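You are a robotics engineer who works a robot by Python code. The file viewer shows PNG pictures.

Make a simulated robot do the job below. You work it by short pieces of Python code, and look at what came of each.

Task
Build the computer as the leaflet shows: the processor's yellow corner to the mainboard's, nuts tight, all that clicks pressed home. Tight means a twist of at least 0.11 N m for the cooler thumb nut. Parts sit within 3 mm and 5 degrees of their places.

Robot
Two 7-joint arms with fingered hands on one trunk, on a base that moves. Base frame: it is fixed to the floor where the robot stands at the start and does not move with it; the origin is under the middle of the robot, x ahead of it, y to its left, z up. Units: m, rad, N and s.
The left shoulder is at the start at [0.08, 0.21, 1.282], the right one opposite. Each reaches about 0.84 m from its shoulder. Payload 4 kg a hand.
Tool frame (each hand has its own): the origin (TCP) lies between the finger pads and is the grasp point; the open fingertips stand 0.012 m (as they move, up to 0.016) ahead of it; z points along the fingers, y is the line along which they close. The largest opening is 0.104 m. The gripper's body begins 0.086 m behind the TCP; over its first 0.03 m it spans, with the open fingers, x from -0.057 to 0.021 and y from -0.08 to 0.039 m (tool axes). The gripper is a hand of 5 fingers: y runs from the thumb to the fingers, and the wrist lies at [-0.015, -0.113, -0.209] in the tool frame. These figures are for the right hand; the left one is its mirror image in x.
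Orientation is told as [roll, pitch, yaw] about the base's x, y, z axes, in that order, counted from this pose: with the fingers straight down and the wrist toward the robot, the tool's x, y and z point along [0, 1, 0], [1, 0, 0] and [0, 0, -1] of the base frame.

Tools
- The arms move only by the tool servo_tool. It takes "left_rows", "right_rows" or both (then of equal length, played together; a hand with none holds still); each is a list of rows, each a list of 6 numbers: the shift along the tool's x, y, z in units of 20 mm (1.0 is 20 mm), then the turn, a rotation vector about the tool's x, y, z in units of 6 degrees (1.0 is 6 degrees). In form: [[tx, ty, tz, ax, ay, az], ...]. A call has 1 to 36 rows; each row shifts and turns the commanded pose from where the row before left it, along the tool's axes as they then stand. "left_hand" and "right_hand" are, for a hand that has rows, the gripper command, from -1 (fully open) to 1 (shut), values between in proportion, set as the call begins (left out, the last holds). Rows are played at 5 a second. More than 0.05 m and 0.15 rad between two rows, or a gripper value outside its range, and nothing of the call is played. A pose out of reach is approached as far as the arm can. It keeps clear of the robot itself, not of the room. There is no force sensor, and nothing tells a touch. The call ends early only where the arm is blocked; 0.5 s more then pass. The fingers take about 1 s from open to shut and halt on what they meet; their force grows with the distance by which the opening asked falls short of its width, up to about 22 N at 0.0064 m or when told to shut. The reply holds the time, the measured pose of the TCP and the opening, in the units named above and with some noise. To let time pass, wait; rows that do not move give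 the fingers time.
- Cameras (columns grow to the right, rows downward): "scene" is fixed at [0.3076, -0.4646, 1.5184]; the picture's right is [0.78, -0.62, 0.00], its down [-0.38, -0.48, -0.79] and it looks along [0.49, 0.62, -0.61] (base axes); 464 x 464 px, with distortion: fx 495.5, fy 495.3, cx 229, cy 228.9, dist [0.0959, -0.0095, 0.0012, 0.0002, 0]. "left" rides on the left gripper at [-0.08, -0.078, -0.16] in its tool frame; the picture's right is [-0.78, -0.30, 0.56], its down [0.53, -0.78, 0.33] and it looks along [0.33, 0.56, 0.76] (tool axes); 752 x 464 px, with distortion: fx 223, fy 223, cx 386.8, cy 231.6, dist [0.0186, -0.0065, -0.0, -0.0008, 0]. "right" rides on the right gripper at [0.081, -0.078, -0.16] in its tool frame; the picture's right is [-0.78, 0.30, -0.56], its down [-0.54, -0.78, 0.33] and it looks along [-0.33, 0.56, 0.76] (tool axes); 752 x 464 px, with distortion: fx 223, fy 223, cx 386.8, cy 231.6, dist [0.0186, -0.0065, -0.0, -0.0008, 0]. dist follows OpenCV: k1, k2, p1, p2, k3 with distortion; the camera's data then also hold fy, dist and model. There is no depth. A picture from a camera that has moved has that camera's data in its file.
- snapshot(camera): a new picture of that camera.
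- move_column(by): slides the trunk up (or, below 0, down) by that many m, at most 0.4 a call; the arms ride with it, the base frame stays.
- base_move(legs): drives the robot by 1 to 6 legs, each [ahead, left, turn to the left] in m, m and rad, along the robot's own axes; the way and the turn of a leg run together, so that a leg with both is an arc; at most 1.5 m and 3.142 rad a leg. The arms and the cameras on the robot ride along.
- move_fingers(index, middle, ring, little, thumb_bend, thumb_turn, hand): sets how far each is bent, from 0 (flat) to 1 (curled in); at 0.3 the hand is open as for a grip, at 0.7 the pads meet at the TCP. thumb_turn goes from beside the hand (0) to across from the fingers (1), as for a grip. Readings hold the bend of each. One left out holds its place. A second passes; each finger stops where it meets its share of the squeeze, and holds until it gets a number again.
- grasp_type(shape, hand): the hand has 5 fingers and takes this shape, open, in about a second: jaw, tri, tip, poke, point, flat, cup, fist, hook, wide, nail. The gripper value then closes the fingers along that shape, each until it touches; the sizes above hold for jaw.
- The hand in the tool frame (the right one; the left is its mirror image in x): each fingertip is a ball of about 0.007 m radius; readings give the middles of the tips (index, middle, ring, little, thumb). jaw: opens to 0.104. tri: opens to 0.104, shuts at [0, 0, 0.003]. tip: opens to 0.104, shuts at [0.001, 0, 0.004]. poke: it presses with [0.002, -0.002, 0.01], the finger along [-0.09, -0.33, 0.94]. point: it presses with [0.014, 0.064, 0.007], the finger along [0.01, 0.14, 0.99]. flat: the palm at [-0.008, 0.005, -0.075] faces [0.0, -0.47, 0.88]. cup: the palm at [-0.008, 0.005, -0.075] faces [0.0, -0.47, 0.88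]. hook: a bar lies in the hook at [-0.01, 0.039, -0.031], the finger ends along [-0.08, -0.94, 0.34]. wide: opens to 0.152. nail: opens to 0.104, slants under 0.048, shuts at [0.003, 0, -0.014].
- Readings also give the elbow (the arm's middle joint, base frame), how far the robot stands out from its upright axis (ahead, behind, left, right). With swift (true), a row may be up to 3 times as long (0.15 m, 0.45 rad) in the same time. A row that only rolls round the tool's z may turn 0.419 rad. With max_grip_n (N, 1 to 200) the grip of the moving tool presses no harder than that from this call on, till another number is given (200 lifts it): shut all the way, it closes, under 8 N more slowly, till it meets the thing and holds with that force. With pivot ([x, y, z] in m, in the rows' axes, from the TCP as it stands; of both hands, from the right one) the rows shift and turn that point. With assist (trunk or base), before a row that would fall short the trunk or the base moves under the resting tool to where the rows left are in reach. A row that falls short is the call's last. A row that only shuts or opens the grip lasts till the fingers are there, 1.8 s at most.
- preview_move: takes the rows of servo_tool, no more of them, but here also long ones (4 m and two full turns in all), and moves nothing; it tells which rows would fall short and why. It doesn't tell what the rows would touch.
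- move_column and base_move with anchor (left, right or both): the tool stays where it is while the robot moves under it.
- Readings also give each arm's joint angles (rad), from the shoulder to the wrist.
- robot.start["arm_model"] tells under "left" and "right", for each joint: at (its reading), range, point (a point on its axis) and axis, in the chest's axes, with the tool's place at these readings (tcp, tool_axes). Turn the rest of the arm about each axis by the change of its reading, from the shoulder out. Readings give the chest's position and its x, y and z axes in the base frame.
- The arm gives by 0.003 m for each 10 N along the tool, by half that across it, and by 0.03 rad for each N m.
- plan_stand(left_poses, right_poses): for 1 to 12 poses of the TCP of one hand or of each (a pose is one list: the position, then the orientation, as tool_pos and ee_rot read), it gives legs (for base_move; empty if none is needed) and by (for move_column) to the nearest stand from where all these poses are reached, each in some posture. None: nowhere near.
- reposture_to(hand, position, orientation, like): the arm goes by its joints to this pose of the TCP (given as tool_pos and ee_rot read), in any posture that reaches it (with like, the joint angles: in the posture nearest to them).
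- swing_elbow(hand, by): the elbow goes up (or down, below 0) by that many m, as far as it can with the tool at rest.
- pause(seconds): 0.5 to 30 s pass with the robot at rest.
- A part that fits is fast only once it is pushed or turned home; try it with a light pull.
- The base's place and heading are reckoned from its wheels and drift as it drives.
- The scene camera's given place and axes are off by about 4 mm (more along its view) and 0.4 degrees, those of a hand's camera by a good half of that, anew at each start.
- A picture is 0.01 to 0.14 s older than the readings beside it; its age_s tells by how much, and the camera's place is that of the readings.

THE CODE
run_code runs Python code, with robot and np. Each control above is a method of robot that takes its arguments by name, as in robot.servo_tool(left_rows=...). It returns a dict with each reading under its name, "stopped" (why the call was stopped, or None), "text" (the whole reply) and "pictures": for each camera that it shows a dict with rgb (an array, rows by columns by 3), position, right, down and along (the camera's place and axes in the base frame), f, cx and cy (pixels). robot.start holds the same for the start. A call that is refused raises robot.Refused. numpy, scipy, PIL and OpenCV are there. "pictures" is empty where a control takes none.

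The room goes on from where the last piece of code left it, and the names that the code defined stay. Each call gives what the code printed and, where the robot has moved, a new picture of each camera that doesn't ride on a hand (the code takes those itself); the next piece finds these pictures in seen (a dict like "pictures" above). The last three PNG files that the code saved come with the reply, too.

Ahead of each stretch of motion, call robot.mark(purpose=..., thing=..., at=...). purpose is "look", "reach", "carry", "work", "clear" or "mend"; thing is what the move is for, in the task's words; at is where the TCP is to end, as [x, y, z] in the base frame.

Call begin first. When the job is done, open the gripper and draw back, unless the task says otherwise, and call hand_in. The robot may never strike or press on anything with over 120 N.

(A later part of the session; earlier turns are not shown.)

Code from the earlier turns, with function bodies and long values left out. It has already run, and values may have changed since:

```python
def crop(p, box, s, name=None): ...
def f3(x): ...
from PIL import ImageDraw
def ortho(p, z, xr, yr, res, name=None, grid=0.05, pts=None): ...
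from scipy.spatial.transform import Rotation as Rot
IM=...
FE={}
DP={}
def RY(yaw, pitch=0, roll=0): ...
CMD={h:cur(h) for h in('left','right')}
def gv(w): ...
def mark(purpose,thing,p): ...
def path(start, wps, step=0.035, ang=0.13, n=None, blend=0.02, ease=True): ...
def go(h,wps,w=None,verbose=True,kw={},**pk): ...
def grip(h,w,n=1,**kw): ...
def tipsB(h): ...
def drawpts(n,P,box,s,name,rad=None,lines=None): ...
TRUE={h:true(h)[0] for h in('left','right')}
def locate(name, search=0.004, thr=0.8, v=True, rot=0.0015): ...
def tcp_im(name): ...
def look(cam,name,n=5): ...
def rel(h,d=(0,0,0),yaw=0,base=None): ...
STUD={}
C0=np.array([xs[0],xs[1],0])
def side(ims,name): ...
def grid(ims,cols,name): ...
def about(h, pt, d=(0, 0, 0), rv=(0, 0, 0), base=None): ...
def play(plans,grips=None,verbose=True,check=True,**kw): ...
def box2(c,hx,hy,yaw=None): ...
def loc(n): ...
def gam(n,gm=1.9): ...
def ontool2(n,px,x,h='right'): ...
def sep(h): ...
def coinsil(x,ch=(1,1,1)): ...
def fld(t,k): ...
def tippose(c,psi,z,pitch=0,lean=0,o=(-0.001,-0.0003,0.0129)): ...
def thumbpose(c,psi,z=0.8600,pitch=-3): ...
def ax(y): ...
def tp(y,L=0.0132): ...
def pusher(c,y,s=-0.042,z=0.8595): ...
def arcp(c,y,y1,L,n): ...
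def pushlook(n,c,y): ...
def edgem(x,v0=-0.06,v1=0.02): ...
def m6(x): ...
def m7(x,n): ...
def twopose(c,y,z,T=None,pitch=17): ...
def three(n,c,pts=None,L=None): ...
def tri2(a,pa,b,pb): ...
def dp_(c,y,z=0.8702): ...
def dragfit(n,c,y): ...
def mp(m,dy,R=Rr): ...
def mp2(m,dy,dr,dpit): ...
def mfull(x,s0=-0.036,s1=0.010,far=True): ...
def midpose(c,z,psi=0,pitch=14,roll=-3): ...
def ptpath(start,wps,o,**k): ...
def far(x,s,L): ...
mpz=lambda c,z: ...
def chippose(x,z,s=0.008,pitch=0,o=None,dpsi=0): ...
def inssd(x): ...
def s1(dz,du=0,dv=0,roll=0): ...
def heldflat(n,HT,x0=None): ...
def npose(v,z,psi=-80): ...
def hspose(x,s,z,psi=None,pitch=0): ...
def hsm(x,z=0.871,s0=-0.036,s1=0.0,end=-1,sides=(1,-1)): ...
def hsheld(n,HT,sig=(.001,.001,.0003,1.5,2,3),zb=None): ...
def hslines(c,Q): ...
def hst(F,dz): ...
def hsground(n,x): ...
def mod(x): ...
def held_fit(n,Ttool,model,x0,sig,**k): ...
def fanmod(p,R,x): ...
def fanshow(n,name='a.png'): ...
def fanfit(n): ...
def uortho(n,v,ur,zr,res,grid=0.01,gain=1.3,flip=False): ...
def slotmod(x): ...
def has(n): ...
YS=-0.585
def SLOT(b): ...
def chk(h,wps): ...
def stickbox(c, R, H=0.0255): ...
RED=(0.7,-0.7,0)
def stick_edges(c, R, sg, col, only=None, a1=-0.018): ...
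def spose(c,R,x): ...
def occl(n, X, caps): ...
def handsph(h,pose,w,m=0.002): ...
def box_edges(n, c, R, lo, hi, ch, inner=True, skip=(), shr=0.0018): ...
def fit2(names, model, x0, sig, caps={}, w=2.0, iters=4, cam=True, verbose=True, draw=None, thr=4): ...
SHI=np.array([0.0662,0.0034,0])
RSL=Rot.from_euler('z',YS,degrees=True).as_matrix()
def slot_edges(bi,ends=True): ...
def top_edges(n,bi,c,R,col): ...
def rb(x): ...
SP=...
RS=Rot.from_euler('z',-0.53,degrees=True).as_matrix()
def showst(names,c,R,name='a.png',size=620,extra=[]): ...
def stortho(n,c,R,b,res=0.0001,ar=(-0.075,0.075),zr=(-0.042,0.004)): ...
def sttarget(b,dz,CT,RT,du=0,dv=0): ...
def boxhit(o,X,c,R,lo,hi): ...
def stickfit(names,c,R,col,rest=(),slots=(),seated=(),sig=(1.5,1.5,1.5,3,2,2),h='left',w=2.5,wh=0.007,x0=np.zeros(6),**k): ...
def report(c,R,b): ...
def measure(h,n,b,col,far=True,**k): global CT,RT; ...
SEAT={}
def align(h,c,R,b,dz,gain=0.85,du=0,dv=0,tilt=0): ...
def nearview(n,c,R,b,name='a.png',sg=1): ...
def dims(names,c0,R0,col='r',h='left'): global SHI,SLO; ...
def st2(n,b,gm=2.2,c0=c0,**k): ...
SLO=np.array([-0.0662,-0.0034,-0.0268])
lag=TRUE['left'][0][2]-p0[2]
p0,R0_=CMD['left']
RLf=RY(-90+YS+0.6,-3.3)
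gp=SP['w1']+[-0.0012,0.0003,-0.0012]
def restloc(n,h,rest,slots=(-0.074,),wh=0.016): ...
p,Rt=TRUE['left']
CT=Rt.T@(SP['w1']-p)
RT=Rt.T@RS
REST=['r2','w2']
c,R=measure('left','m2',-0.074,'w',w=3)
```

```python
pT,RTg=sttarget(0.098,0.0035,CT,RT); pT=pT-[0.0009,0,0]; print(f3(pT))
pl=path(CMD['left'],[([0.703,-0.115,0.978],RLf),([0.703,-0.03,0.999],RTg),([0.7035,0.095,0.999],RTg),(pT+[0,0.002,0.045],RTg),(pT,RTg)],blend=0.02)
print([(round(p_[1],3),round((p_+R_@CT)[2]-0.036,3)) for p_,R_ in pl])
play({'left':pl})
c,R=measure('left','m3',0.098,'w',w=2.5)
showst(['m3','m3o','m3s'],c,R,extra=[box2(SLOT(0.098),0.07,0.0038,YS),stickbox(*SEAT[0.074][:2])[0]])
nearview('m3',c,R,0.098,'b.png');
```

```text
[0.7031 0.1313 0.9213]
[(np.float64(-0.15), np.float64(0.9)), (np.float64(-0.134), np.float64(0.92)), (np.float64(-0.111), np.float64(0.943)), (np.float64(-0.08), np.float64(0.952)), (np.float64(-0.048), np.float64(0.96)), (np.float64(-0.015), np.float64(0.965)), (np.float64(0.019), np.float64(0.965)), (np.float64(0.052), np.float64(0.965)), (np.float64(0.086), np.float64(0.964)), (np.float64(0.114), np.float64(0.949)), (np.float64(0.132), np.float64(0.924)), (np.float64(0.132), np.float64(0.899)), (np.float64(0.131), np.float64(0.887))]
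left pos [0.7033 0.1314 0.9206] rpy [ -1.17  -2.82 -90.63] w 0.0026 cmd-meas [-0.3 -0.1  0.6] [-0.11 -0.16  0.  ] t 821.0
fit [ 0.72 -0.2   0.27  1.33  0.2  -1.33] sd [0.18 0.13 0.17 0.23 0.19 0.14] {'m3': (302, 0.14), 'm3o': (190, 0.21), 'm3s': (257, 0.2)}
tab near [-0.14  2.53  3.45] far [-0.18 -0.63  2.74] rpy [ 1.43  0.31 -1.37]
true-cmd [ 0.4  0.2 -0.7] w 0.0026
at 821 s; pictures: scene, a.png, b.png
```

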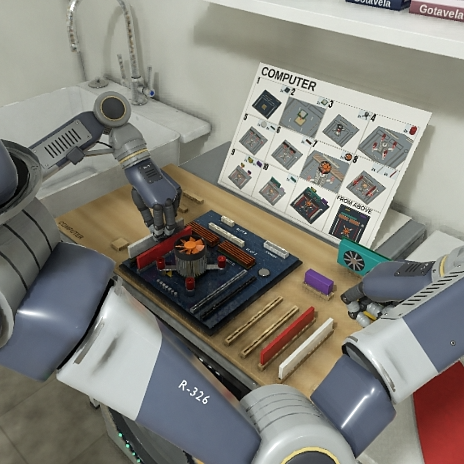

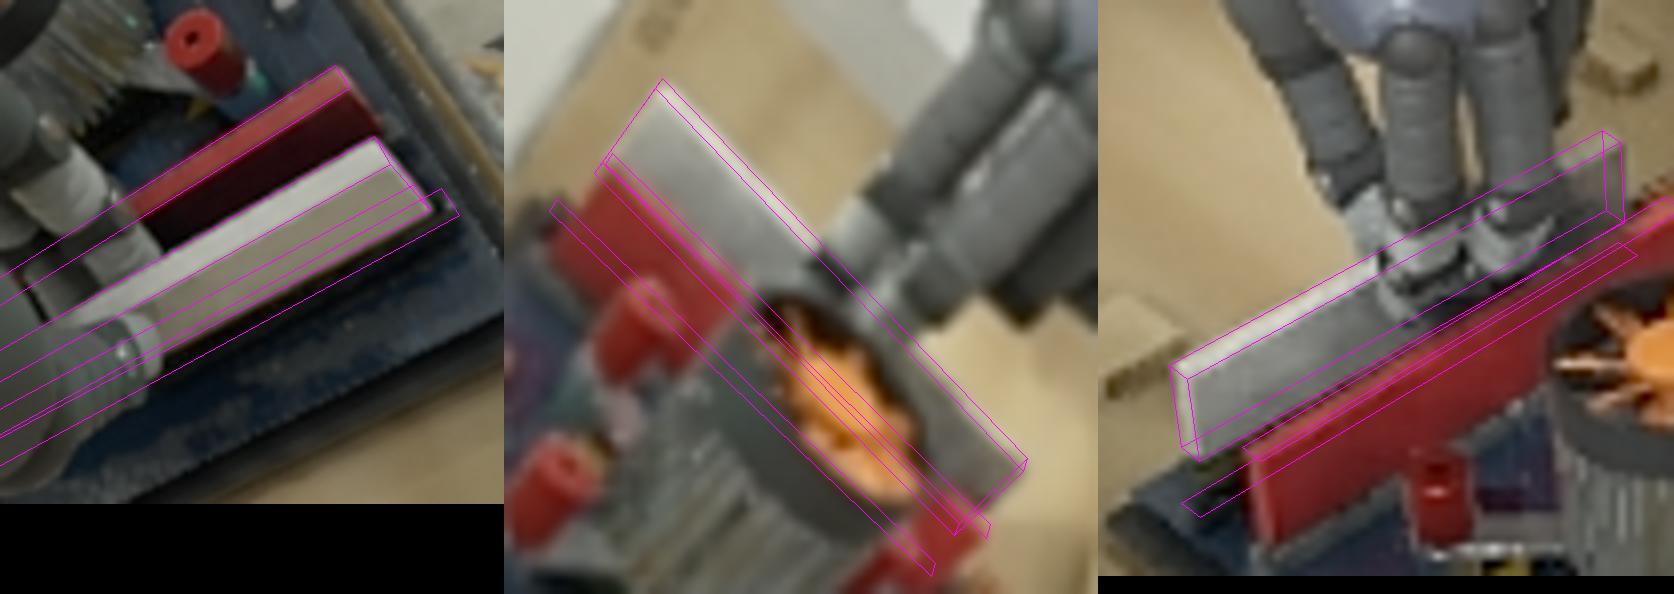

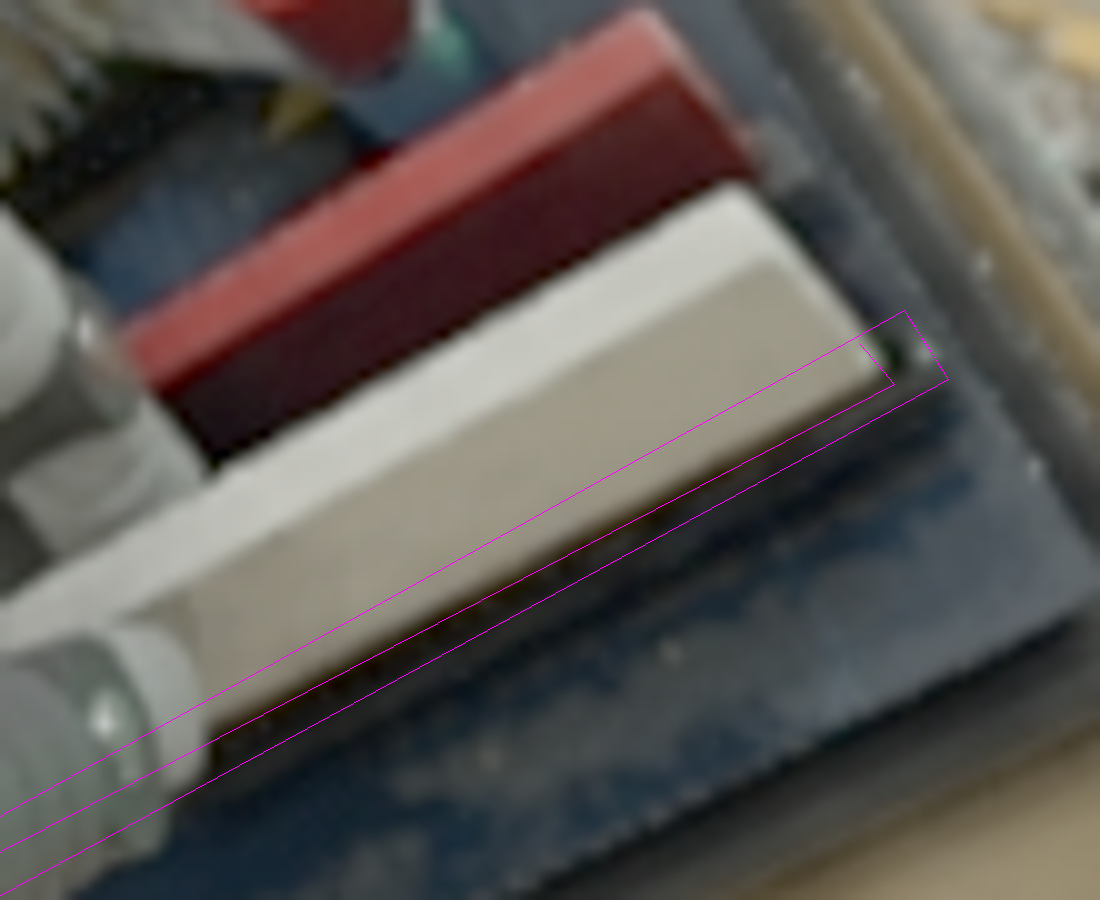

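```python
def align(h,c,R,b,dz,gain=0.85,du=0,dv=0,tilt=0,yaw=-0.2,roll=0):
    Rg=RSL@Rot.from_euler('xyz',[roll,tilt,yaw],degrees=True).as_matrix()
    rv=Rot.from_matrix(Rg@R.T).as_rotvec()*gain; Q=Rot.from_rotvec(rv).as_matrix()
    tb=c+R@[0,0,-0.036]; d=SLOT(b)+[du,dv,dz]-tb; d[:2]*=gain
    p,Rc_=CMD[h]; return (tb+Q@(p-tb)+d,Q@Rc_)
go('left',[align('left',c,R,0.098,0.0016,0.85,tilt=-0.7,dv=0.0003,roll=0.8)],n=3)
c,R=measure('left','m4',0.098,'w')
nearview('m4',c,R,0.098,'b.png');
```

```text
left pos [0.7029 0.1309 0.9196] rpy [ -0.49  -3.7  -89.45] w 0.0026 cmd-meas [-0.2  0.1  0.2] [ 0.22 -0.33 -0.23] t 821.9
fit [ 0.16  0.01  0.38 -0.18  0.09 -0.02] sd [0.17 0.12 0.16 0.22 0.17 0.14] {'m4': (306, 0.17), 'm4o': (193, 0.2), 'm4s': (243, 0.2)}
tab near [ 0.07 -0.62  1.32] far [ 0.06 -0.99  2.27] rpy [ 0.42 -0.41 -0.16]
true-cmd [ 0.6 -1.  -0.9] w 0.0026
at 822 s; pictures: scene, b.png
```

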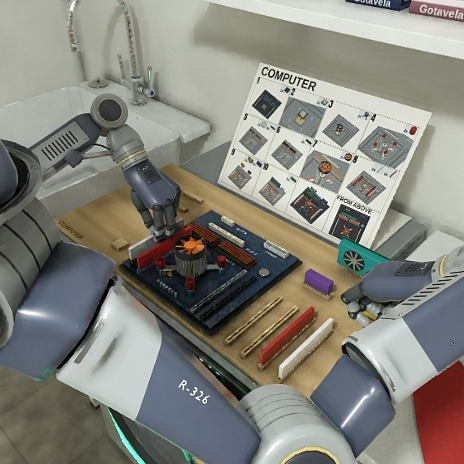

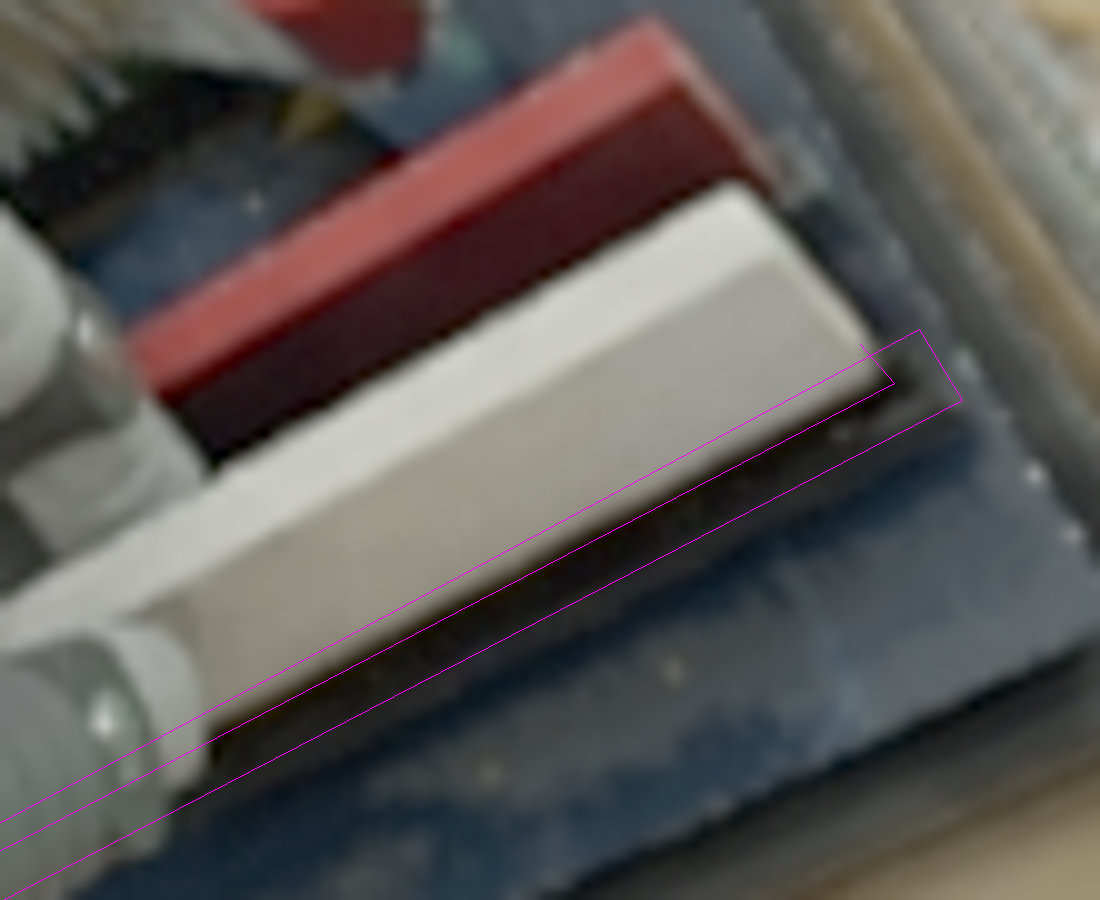

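```python
play({'left':[rel('left',(0,0.0009,-0.0004)),rel('left',(0,0.0009,-0.001))]})
c,R=measure('left','m5',0.098,'w')
```

```text
left pos [0.7037 0.1318 0.9189] rpy [ -0.47  -3.69 -89.5 ] w 0.0026 cmd-meas [-0.9  0.1 -0. ] [ 0.21 -0.31 -0.17] t 822.8
fit [-0.05 -0.45 -0.54  0.25 -0.3   0.2 ] sd [0.17 0.12 0.17 0.23 0.18 0.14] {'m5': (308, 0.19), 'm5o': (189, 0.21), 'm5s': (250, 0.2)}
tab near [0.03 0.95 0.27] far [0.02 0.96 1.83] rpy [ 0.73 -0.68  0.  ]
true-cmd [ 0.4 -0.   0. ] w 0.0026
at 823 s; pictures: scene
```

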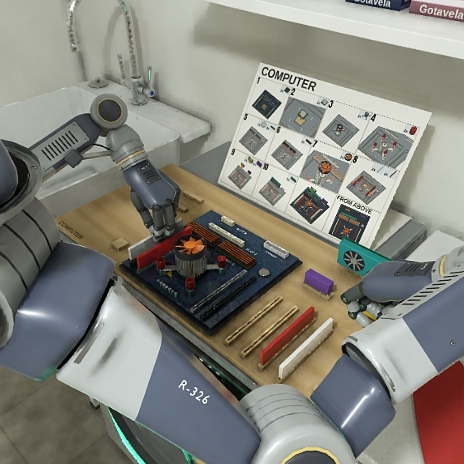

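```python
c,R=measure('left','m5b',0.098,'w')
for n in('m3','m4','m5','m5b'): print(n,[k for k,F in FE.items() if n in F['obs']],np.round(DP[n]*1e3,1))
ims=[]
for n in('m4','m5','m5b'):
    p=dict(IM[n]); p['rgb']=255*(np.clip(p['rgb'],0,255)/255)**(1/2.4); IM['_g']=p
    ims.append(ortho(p,0.8835,(0.625,0.70),(0.115,0.15),0.00007,None,0.005))
    d=ImageDraw.Draw(ims[-1])
    for L in(box2(SLOT(0.098),0.07,0.0038,YS),box2(SLOT(0.098),0.0668,0.00135,YS)): d.line([((0.15-q[1])/0.00007,(0.70-q[0])/0.00007) for q in L],fill=(255,0,255))
side(ims,'a.png')
```

```text
fit [-0.03 -0.16  0.03 -0.01  0.02  0.02] sd [0.17 0.12 0.17 0.23 0.18 0.14] {'m5b': (308, 0.2), 'm5bo': (188, 0.21), 'm5bs': (250, 0.2)}
tab near [-0.01  0.94  0.31] far [-0.02  0.95  1.79] rpy [ 0.69 -0.64  0.  ]
true-cmd [0.4 0.  0.1] w 0.0026
m3 ['caps', 'lf13', 'lf23', 'a46', 'a47', 'a48', 'a49', 'bar1', 'gfan1'] [ 0.1  0.2 -0.1 -0.5 -0.7 -0.8]
m4 ['caps', 'lf13', 'lf23', 'd7', 'a47', 'a48', 'a49', 'bar1', 'bar2', 'gfan1', 'gfan2'] [ 0.  -0.9 -0.8  0.4 -2.6 -0.2]
m5 ['caps', 'lf13', 'lf23', 'd7', 'a46', 'a47', 'a48', 'a49', 'gfan1', 'gfan2'] [-0.8 -0.2 -0.   1.8 -1.9  0.6]
m5b ['caps', 'lf13', 'lf23', 'd7', 'a46', 'a47', 'a48', 'a49', 'gfan1', 'gfan2'] [-0.8 -0.2  0.1  1.8 -1.7  0.6]
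at 823 s; pictures: a.png
```

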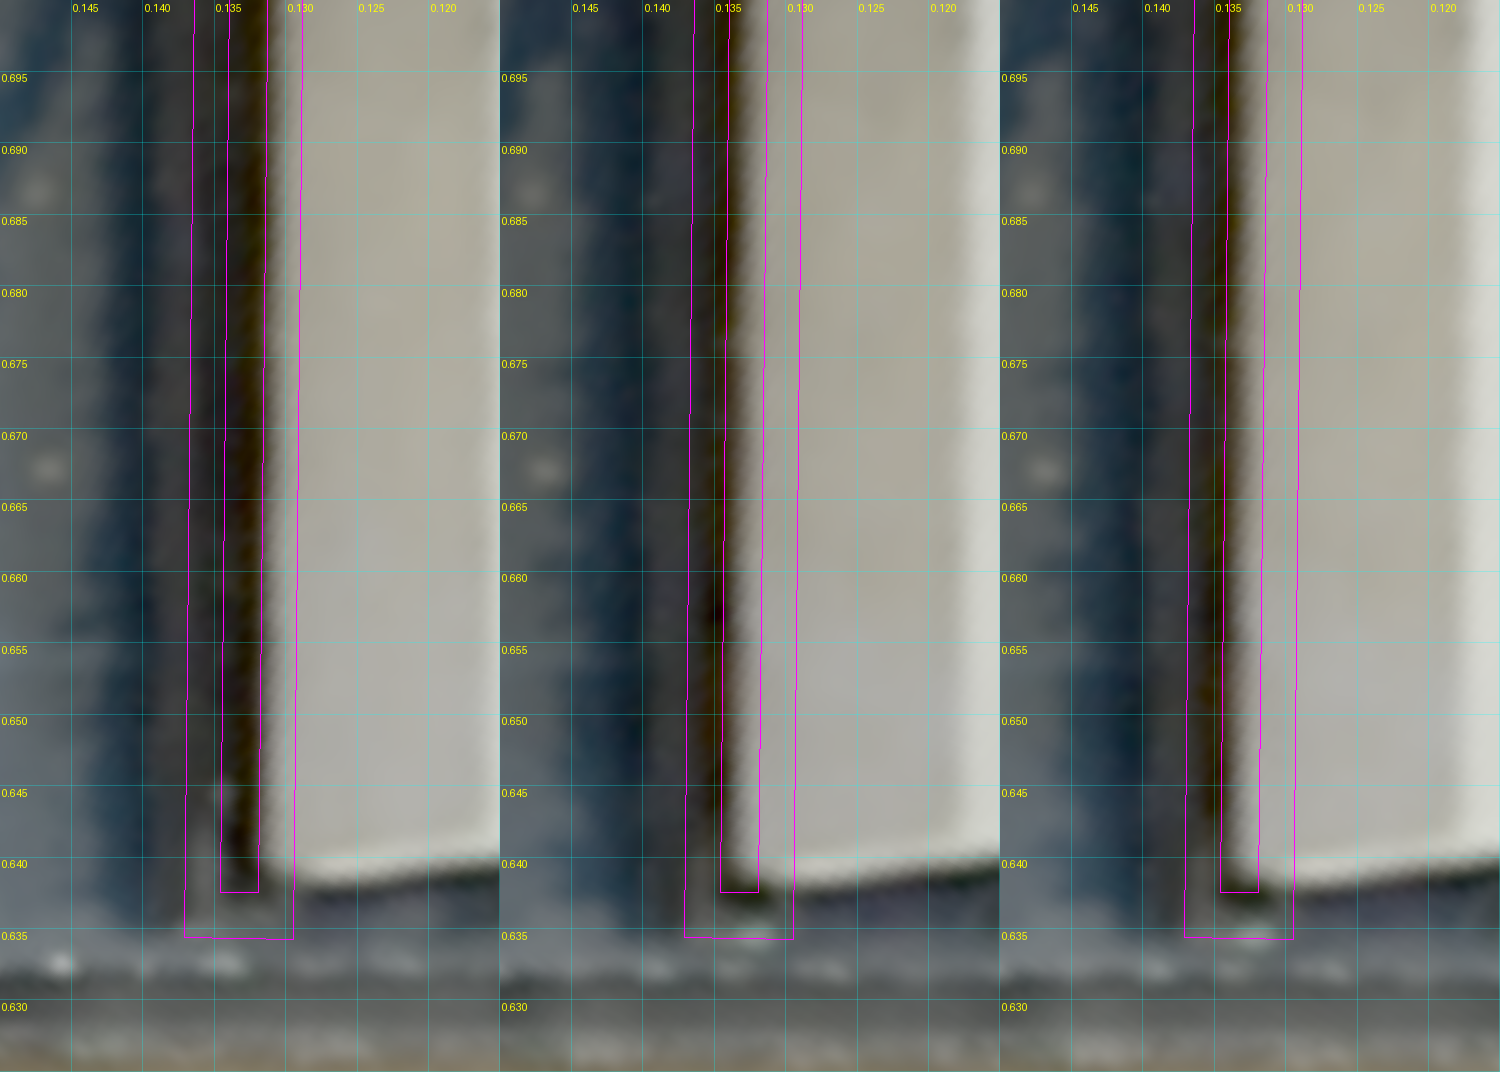

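```python
play({'left':[rel('left',(0,-0.0004,-d)) for d in(0.0003,0.0015,0.003,0.0045)]})
c,R=measure('left','m6',0.098,'w')
```

```text
left pos [0.703  0.1309 0.9168] rpy [ -0.3   -3.61 -89.62] w 0.0031 cmd-meas [-0.3  0.6 -2.5] [ 0.13 -0.14 -0.07] t 823.8
fit [-0.03 -0.11  0.43  0.14  0.04  0.05] sd [0.17 0.13 0.18 0.22 0.2  0.14] {'m6': (308, 0.18), 'm6o': (185, 0.28), 'm6s': (248, 0.2)}
tab near [-0.46  0.26 -1.58] far [-0.47  0.24  0.07] rpy [ 0.79 -0.72 -0.01]
true-cmd [-0.  -0.3  2.5] w 0.0031
at 824 s; pictures: scene
```

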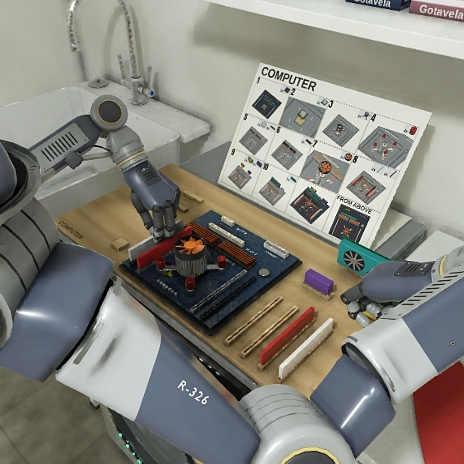

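```python
mark('work','white memory stick',SLOT(0.098)+[0,0,0.026])
play({'left':[about('left',(0,0,0),d=(0.0008*f,0,-0.009*f),rv=(0,0.5*f,0)) for f in(0.1,0.35,0.7,1.0)]},{'left':1.0},max_grip_n=200)
c,R=measure('left','m7',0.098,'w',w=2.5); print(f3(CT))
```

```text
left pos [0.7049 0.1314 0.9143] rpy [ -0.39  -3.97 -89.68] w 0.0027 cmd-meas [-1.4  0.1 -8.9] [ 0.49  0.27 -0.01] t 825.0
fit [-1.58  0.8   0.91 -1.52 -0.35  0.08] sd [0.16 0.12 0.17 0.22 0.19 0.14] {'m7': (312, 0.18), 'm7o': (188, 0.22), 'm7s': (245, 0.28)}
tab near [-0.44  0.55 -4.3 ] far [-0.46  0.31 -1.95] rpy [-1.07 -1.02 -0.11]
true-cmd [0.7 0.3 8. ] w 0.0027
[-0.001  -0.0016 -0.0031]
at 825 s; pictures: scene
```

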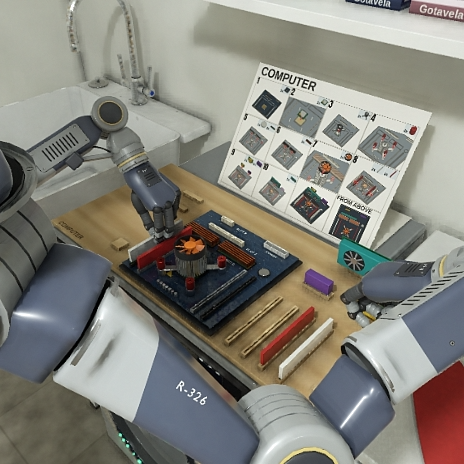

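```python
play({'left':[about('left',(0,0,0),d=(0.0012*f,-0.0004*f,-0.009*f),rv=(0,0.8*f,0)) for f in(0.25,0.55,0.85,1.0)]})
c,R=measure('left','m8',0.098,'w',w=2.5); print(f3(CT))
showst(['m8','m8o','m8s'],c,R,extra=[stickbox(*SEAT[0.074][:2])[0]])
```

```text
left pos [0.7047 0.1316 0.9139] rpy [ -0.53  -4.44 -89.87] w 0.0032 cmd-meas [  0.   -0.5 -17.6] [0.97 0.94 0.18] t 826.0
fit [-0.47  0.14  0.01  0.61  0.15  0.24] sd [0.16 0.12 0.17 0.22 0.18 0.14] {'m8': (314, 0.2), 'm8o': (188, 0.21), 'm8s': (241, 0.3)}
tab near [-0.36  0.57 -4.56] far [-0.37  0.56 -2.91] rpy [-0.89 -0.72 -0.01]
true-cmd [ 0.4  0.6 16.2] w 0.0032
[-0.0016 -0.0017 -0.0034]
at 826 s; pictures: scene, a.png
```

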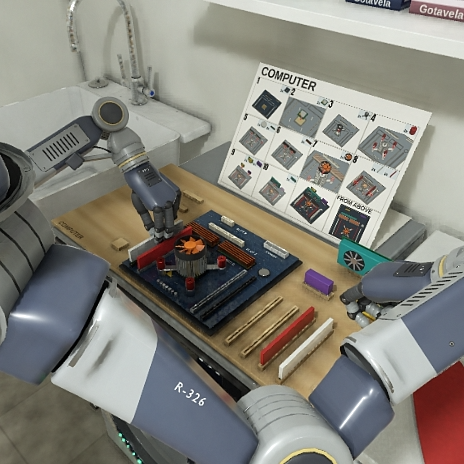

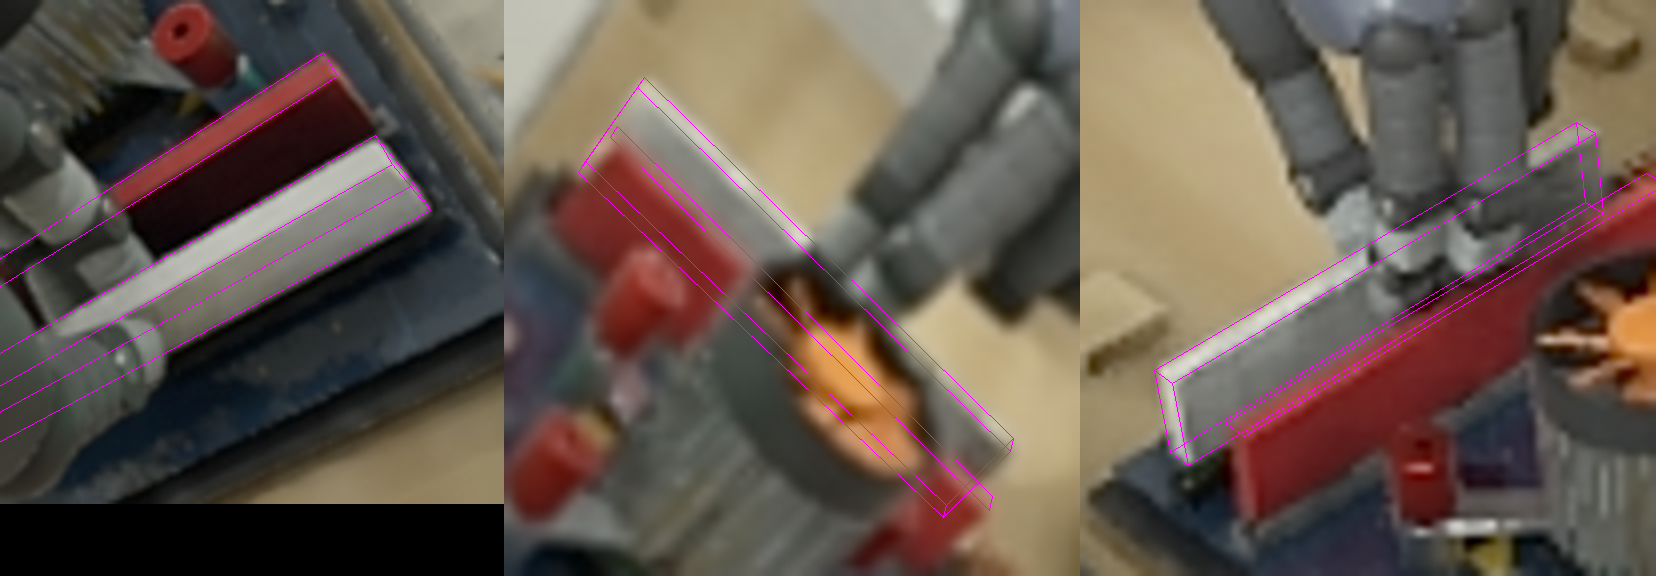

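```python
p0,R0_=CMD['left']
play({'left':[about('left',(0,0,0),d=(-0.001*f,0.0006*f,0.0172*f),rv=(0,-0.8*f,0)) for f in(0.3,0.7,1.0)]},{'left':1.0},max_grip_n=6)
look('left','m9'); look('scene','m9s'); look('right','m9o'); TRUE['left']=loc('m9'); locate('m9o',v=False)
def two(names,sticks,h='left',wh=0.007,rest=None,sig=(1,1,1.5,3,1.5,1),w=2.5):
    # fit several sticks on the board at once; sticks: list of (b,c,R,col)
    rest=REST if rest is None else rest; k=len(sticks); st=[(SP[q],RS,q[0]) for q in rest]
    def bodies(x): return [spose(s[1],s[2],x[6*i:6*i+6]) for i,s in enumerate(sticks)]+[(a,b) for a,b,_ in st]
    def edges(n,B):
        E=[]
        for i,s in enumerate(sticks): E+=[(i,)+e[1:] for e in box_edges(n,*B[i],SLO,SHI,RED if s[3]=='r' else (0,0.3,0.7))]
        for i,s in enumerate(st): E+=top_edges(n,k+i,*B[k+i],s[2])
        return E
    m=0.0012; sol=[(i,SLO-m,SHI+m) for i in range(k+len(st))]; oh='right' if h=='left' else 'left'
    stat=[[*C0[:2],z,0.031] for z in(0.895,0.91,0.925)]+[[C0[0]+0.022*np.cos(a),C0[1]+0.022*np.sin(a),0.939,0.010] for a in np.arange(12)*np.pi/6]+[[*STUD[q][:2],z,0.0105] for q in STUD for z in(0.897,0.906)]
    caps={n:np.r_[handsph(h,IM[n]['tcp'][h],wh),handsph(oh,IM[n]['tcp'][oh],0.02,0.006),np.array(stat)] for n in names}
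    x=fit2(names,{'bodies':bodies,'edges':edges,'solids':sol},np.zeros(6*k),list(sig)*k,caps=caps,w=w); B=bodies(x)[:k]
    for s,b in zip(sticks,B): print(s[3],s[0],end=' '); report(*b,s[0])
    return B
for nm in('m3','m7','m8','m9'):
    B=two([nm,nm+'o',nm+'s'],[(0.074,*SEAT[0.074]),(0.098,SLOT(0.098)+[0,0,0.0323 if nm!='m3' else 0.039],RSL,'w')])
showst(['m9','m9o','m9s'],*B[1],extra=[stickbox(*SEAT[0.074][:2])[0]])
```

```text
left pos [0.7043 0.1314 0.9142] rpy [ -0.78  -3.56 -89.45] w 0.0046 cmd-meas [-0.6  0.3 -0.7] [ 0.08 -0.12 -0.21] t 827.1
fit [-0.18 -0.46 -0.68  2.26  0.09 -0.29  0.04 -0.05 -0.36  1.47  0.25 -1.3 ] sd [0.21 0.18 0.19 0.77 0.2  0.19 0.19 0.16 0.19 0.23 0.19 0.14] {'m3': (303, 0.19), 'm3o': (197, 0.21), 'm3s': (270, 0.19)}
r 0.074 tab near [-0.23  1.29 -7.34] far [-0.23  0.63 -7.56] rpy [ 2.26  0.09 -0.29]
w 0.098 tab near [-0.09  2.38  2.96] far [-0.12 -0.62  2.34] rpy [ 1.47  0.27 -1.3 ]
fit [-0.28 -1.01 -0.64  3.3  -0.04 -0.31 -1.04  0.74  0.28 -0.94 -0.96 -0.1 ] sd [0.19 0.16 0.17 0.71 0.18 0.18 0.16 0.13 0.18 0.22 0.19 0.13] {'m7': (315, 0.19), 'm7o': (190, 0.2), 'm7s': (264, 0.19)}
r 0.074 tab near [-0.24  1.43 -7.41] far [-0.25  0.7  -7.34] rpy [ 3.3  -0.03 -0.31]
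w 0.098 tab near [-0.43  0.25 -4.52] far [-0.44  0.04 -2.3 ] rpy [-0.94 -0.96 -0.09]
fit [-0.37 -1.19 -0.75  3.34 -0.03 -0.31 -0.84  0.75 -0.24 -0.82 -0.7   0.01] sd [0.18 0.16 0.17 0.72 0.18 0.18 0.16 0.13 0.17 0.22 0.17 0.13] {'m8': (316, 0.19), 'm8o': (188, 0.2), 'm8s': (263, 0.18)}
r 0.074 tab near [-0.35  1.27 -7.52] far [-0.35  0.55 -7.47] rpy [ 3.34 -0.02 -0.31]
w 0.098 tab near [-0.39  0.22 -4.74] far [-0.4   0.26 -3.12] rpy [-0.82 -0.7   0.02]
fit [-0.25 -1.86 -0.91  4.27  0.07 -0.22 -0.78  1.08 -0.38 -1.63 -0.65 -0.07] sd [0.18 0.16 0.17 0.73 0.18 0.18 0.17 0.13 0.17 0.22 0.17 0.13] {'m9': (317, 0.2), 'm9o': (195, 0.19), 'm9s': (268, 0.2)}
r 0.074 tab near [-0.29  1.07 -7.52] far [-0.29  0.57 -7.7 ] rpy [ 4.27  0.08 -0.22]
w 0.098 tab near [-0.37  0.13 -4.82] far [-0.38 -0.01 -3.31] rpy [-1.63 -0.66 -0.06]
at 827 s; pictures: scene, a.png
```

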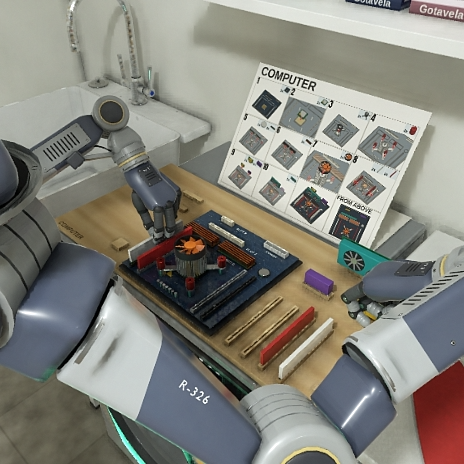

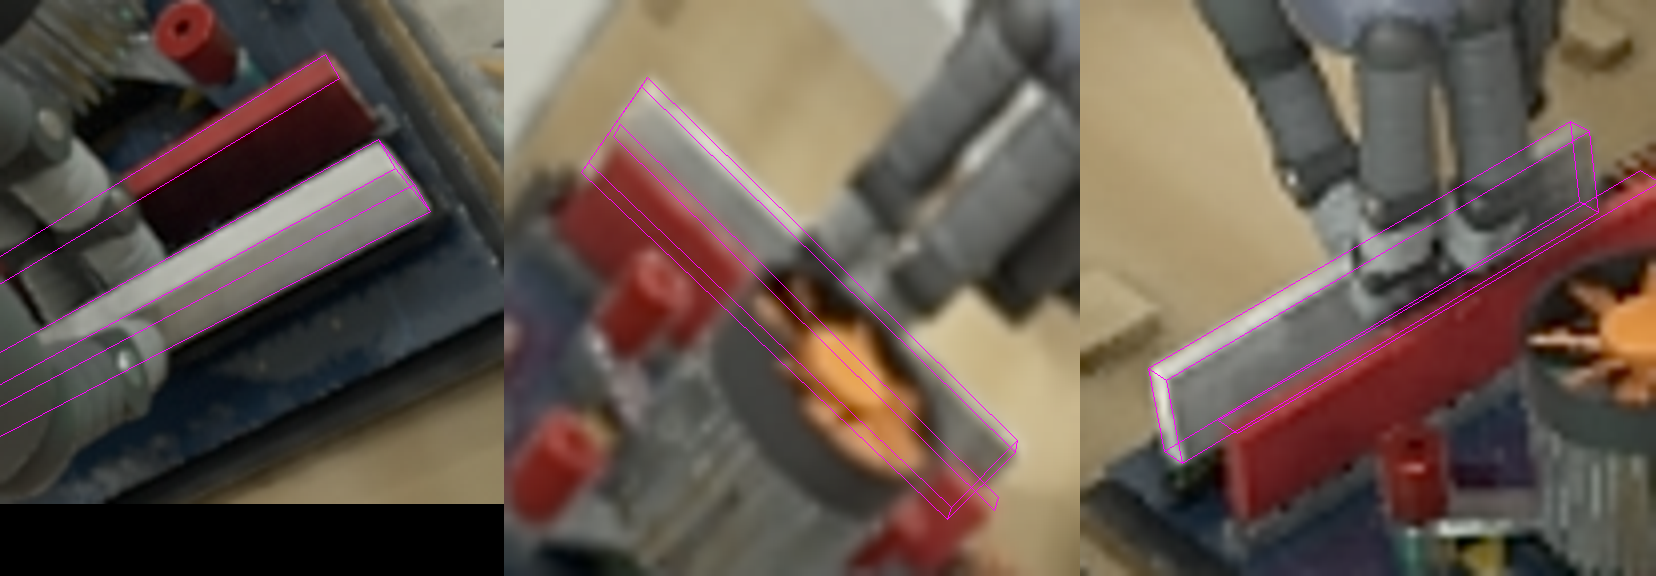

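```python
play({'left':[rel('left',(0,0.0002,d)) for d in(0.0005,0.003,0.008,0.013)]},{'left':gv(0.006)},max_grip_n=2,verbose=False)
RP=RY(-90+YS,-3.0)
pp=SLOT(0.098)+[0.005,-0.0005,0.0445]
play({'left':[(pp,RP),(pp,RP)]},{'left':1.0},max_grip_n=200)
look('left','m10'); look('scene','m10s'); look('right','m10o'); TRUE['left']=loc('m10'); locate('m10o',v=False)
B=two(['m10','m10o','m10s'],[(0.074,*SEAT[0.074]),(0.098,SLOT(0.098)+[0,0,0.0323],RSL,'w')],wh=0.001)
TRUE['left']=tcp_im('m10'); print(f3(TRUE['left'][0]),f3(CMD['left'][0])); print(f3(tipsB('left')))
showst(['m10','m10o','m10s'],*B[1],extra=[stickbox(*SEAT[0.074][:2])[0]])
```

```text
left pos [0.7095 0.1317 0.9289] rpy [ -0.55  -3.03 -90.41] w 0.0001 cmd-meas [-0.2  0.4 -0.9] [ 0.03 -0.55 -0.14] t 829.3
fit [-0.33 -1.85 -0.89  4.09 -0.01 -0.22 -0.88  1.35 -0.49 -2.02 -0.61 -0.17] sd [0.17 0.14 0.17 0.72 0.17 0.16 0.18 0.12 0.18 0.21 0.18 0.12] {'m10': (331, 0.14), 'm10o': (197, 0.2), 'm10s': (286, 0.19)}
r 0.074 tab near [-0.32  0.97 -7.6 ] far [-0.32  0.47 -7.59] rpy [ 4.09 -0.   -0.22]
w 0.098 tab near [-0.5   0.26 -4.87] far [-0.5  -0.1  -3.45] rpy [-2.02 -0.62 -0.16]
[0.7095 0.1321 0.9283] [0.7093 0.132  0.928 ]
[[0.7003 0.1286 0.9238]
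 [0.7177 0.1298 0.9253]
 [0.7349 0.1416 0.9839]
 [0.746  0.1427 0.9906]
 [0.7094 0.1351 0.9257]]
at 829 s; pictures: scene, a.png
```

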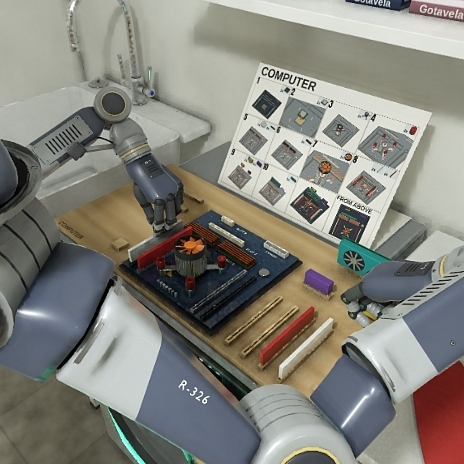

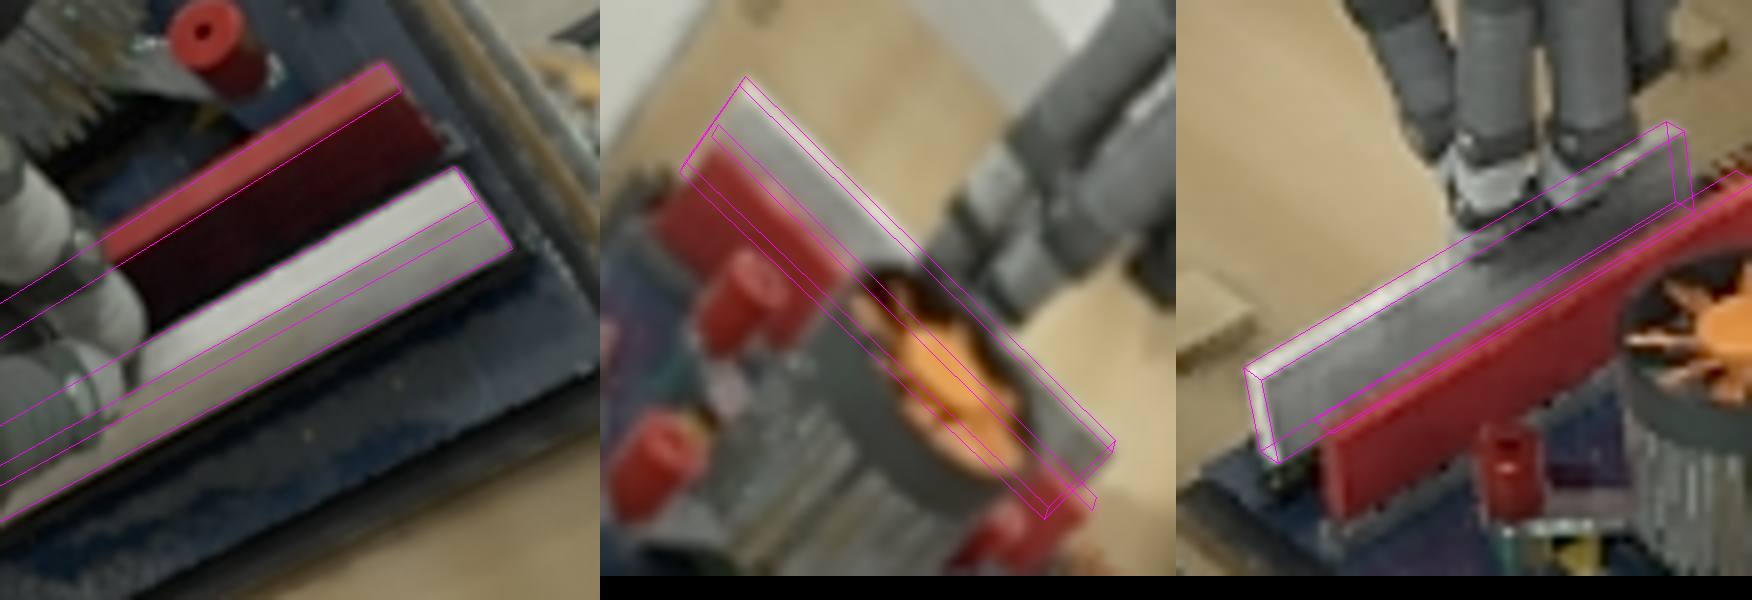

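```python
play({'left':[rel('left',d) for d in((0,0.0011,-0.002),(0,0.0011,-0.006),(0,0.0006,-0.011),(0,0.0002,-0.015),(0,0.0001,-0.017))]})
def m2(n,sticks,h='left',wh=0.001,**k):
    oh='right' if h=='left' else 'left'
    look(h,n); look('scene',n+'s'); look(oh,n+'o'); loc(n); locate(n+'o',v=False)
    B=two([n,n+'o',n+'s'],sticks,h=h,wh=wh,**k); TRUE[h]=tcp_im(n); print('true',f3(TRUE[h][0]),'true-cmd',np.round((TRUE[h][0]-CMD[h][0])*1e3,1)); print(f3(tipsB(h)[[0,1,4]])); return B
B=m2('m11',[(0.074,*B[0],'r'),(0.098,SLOT(0.098)+[0,0.0005,0.030],RSL,'w')])
showst(['m11','m11o','m11s'],*B[1],extra=[stickbox(*B[0])[0]])
```

```text
left pos [0.7099 0.1307 0.9185] rpy [  0.17  -3.15 -90.45] w 0.0001 cmd-meas [-0.6  1.5 -7.5] [ 0.15  0.17 -0.14] t 830.8
fit [ 0.07 -0.04  0.19  0.39 -0.01 -0.02 -1.25  0.77  3.9   4.62 -1.64  0.83] sd [0.18 0.14 0.16 0.72 0.17 0.16 0.24 0.18 0.21 0.31 0.22 0.16] {'m11': (282, 0.2), 'm11o': (203, 0.19), 'm11s': (257, 0.19)}
r 0.074 tab near [-0.25  1.18 -7.4 ] far [-0.25  0.64 -7.37] rpy [ 4.48 -0.01 -0.24]
w 0.098 tab near [-0.22  3.3  -3.89] far [-0.28  5.05 -0.04] rpy [ 4.6  -1.67  0.76]
true [0.7097 0.1308 0.9176] true-cmd [ 0.4 -1.3  6.6]
[[0.7028 0.1305 0.9142]
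 [0.7191 0.1402 0.9217]
 [0.7106 0.1227 0.9206]]
at 831 s; pictures: scene, a.png
```

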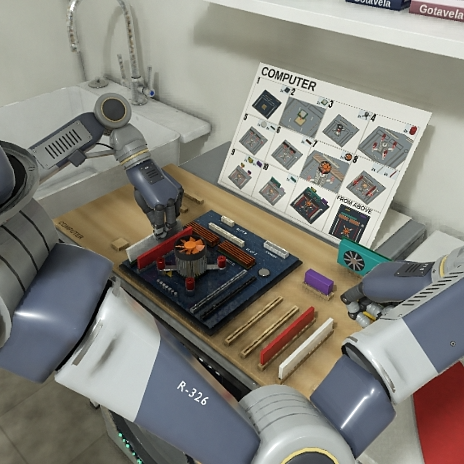

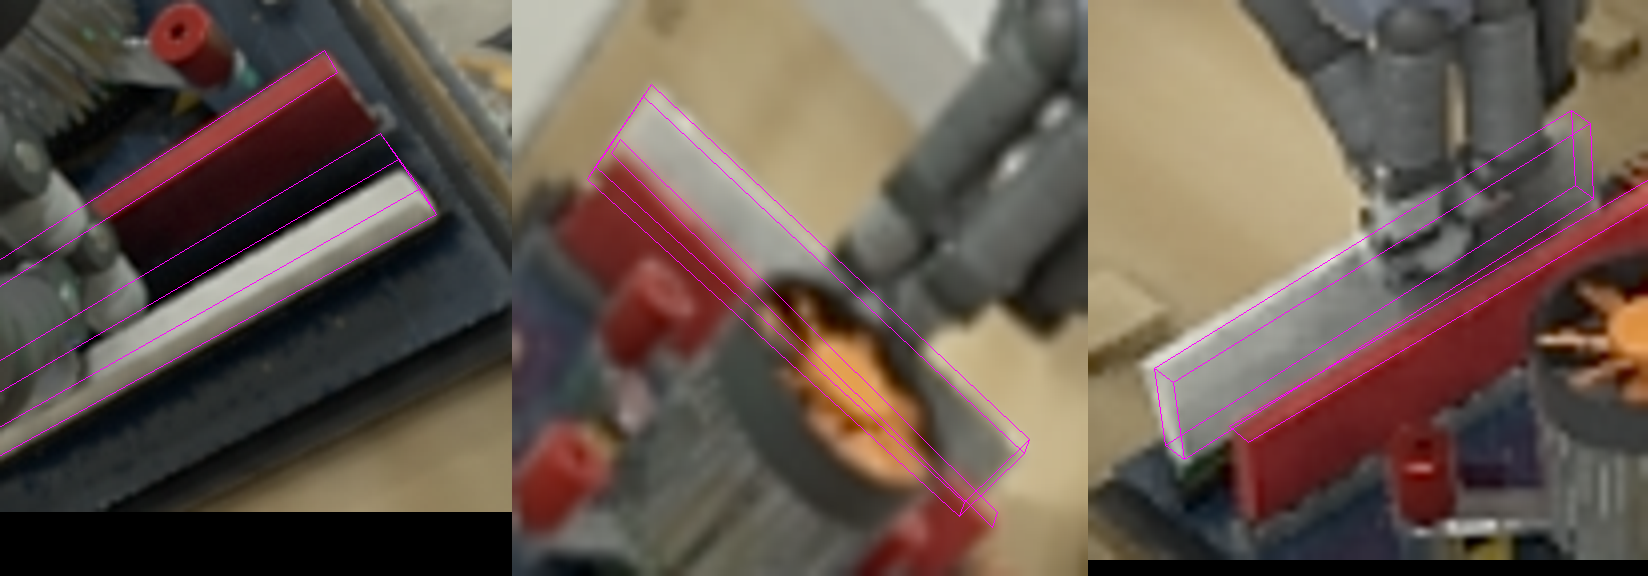

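```python
def leanpose_(b,roll,depth,piv=0.004):
    R=RSL@Rot.from_euler('x',roll,degrees=True).as_matrix(); P=SLOT(b)-[0,0,0.002]
    return P+R@[0,0,0.036-depth+0.002],R
for roll in(-12,-16):
    B=two(['m11','m11o','m11s'],[(0.074,*B[0],'r'),(0.098,*leanpose_(0.098,roll,0.0042),'w')],wh=0.004,sig=(1,2,2,5,1.5,1),w=3)
showst(['m11','m11o','m11s'],*B[1],extra=[stickbox(*B[0])[0]]); print(f3(B[1][0]))
gam('m11',1.8); crop(IM['_g'],(340,190,510,330),8,'b.png');
```

```text
fit [ 0.02 -0.02 -0.08 -0.56  0.03  0.09 -0.76  1.6  -0.06 -2.32 -0.61  0.14] sd [0.17 0.14 0.16 0.72 0.17 0.16 0.19 0.12 0.2  0.18 0.21 0.11] {'m11': (337, 0.17), 'm11o': (190, 0.2), 'm11s': (281, 0.12)}
r 0.074 tab near [-0.24  0.71 -7.48] far [-0.24  0.38 -7.51] rpy [ 3.92  0.01 -0.14]
w 0.098 tab near [-0.37 -0.64 -4.87] far [-0.38 -0.   -3.56] rpy [-14.32  -0.57   0.27]
fit [-0.01  0.   -0.03 -0.18  0.02  0.05 -0.81 -0.75 -0.02  1.7  -0.65  0.13] sd [0.17 0.14 0.16 0.71 0.17 0.16 0.19 0.12 0.2  0.18 0.21 0.11] {'m11': (337, 0.18), 'm11o': (193, 0.18), 'm11s': (282, 0.18)}
r 0.074 tab near [-0.27  0.54 -7.5 ] far [-0.27  0.33 -7.56] rpy [ 3.74  0.03 -0.09]
w 0.098 tab near [-0.4  -0.64 -4.89] far [-0.41  0.05 -3.52] rpy [-14.3   -0.59   0.3 ]
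[0.7036 0.1411 0.9142]
at 831 s; pictures: a.png, b.png
```

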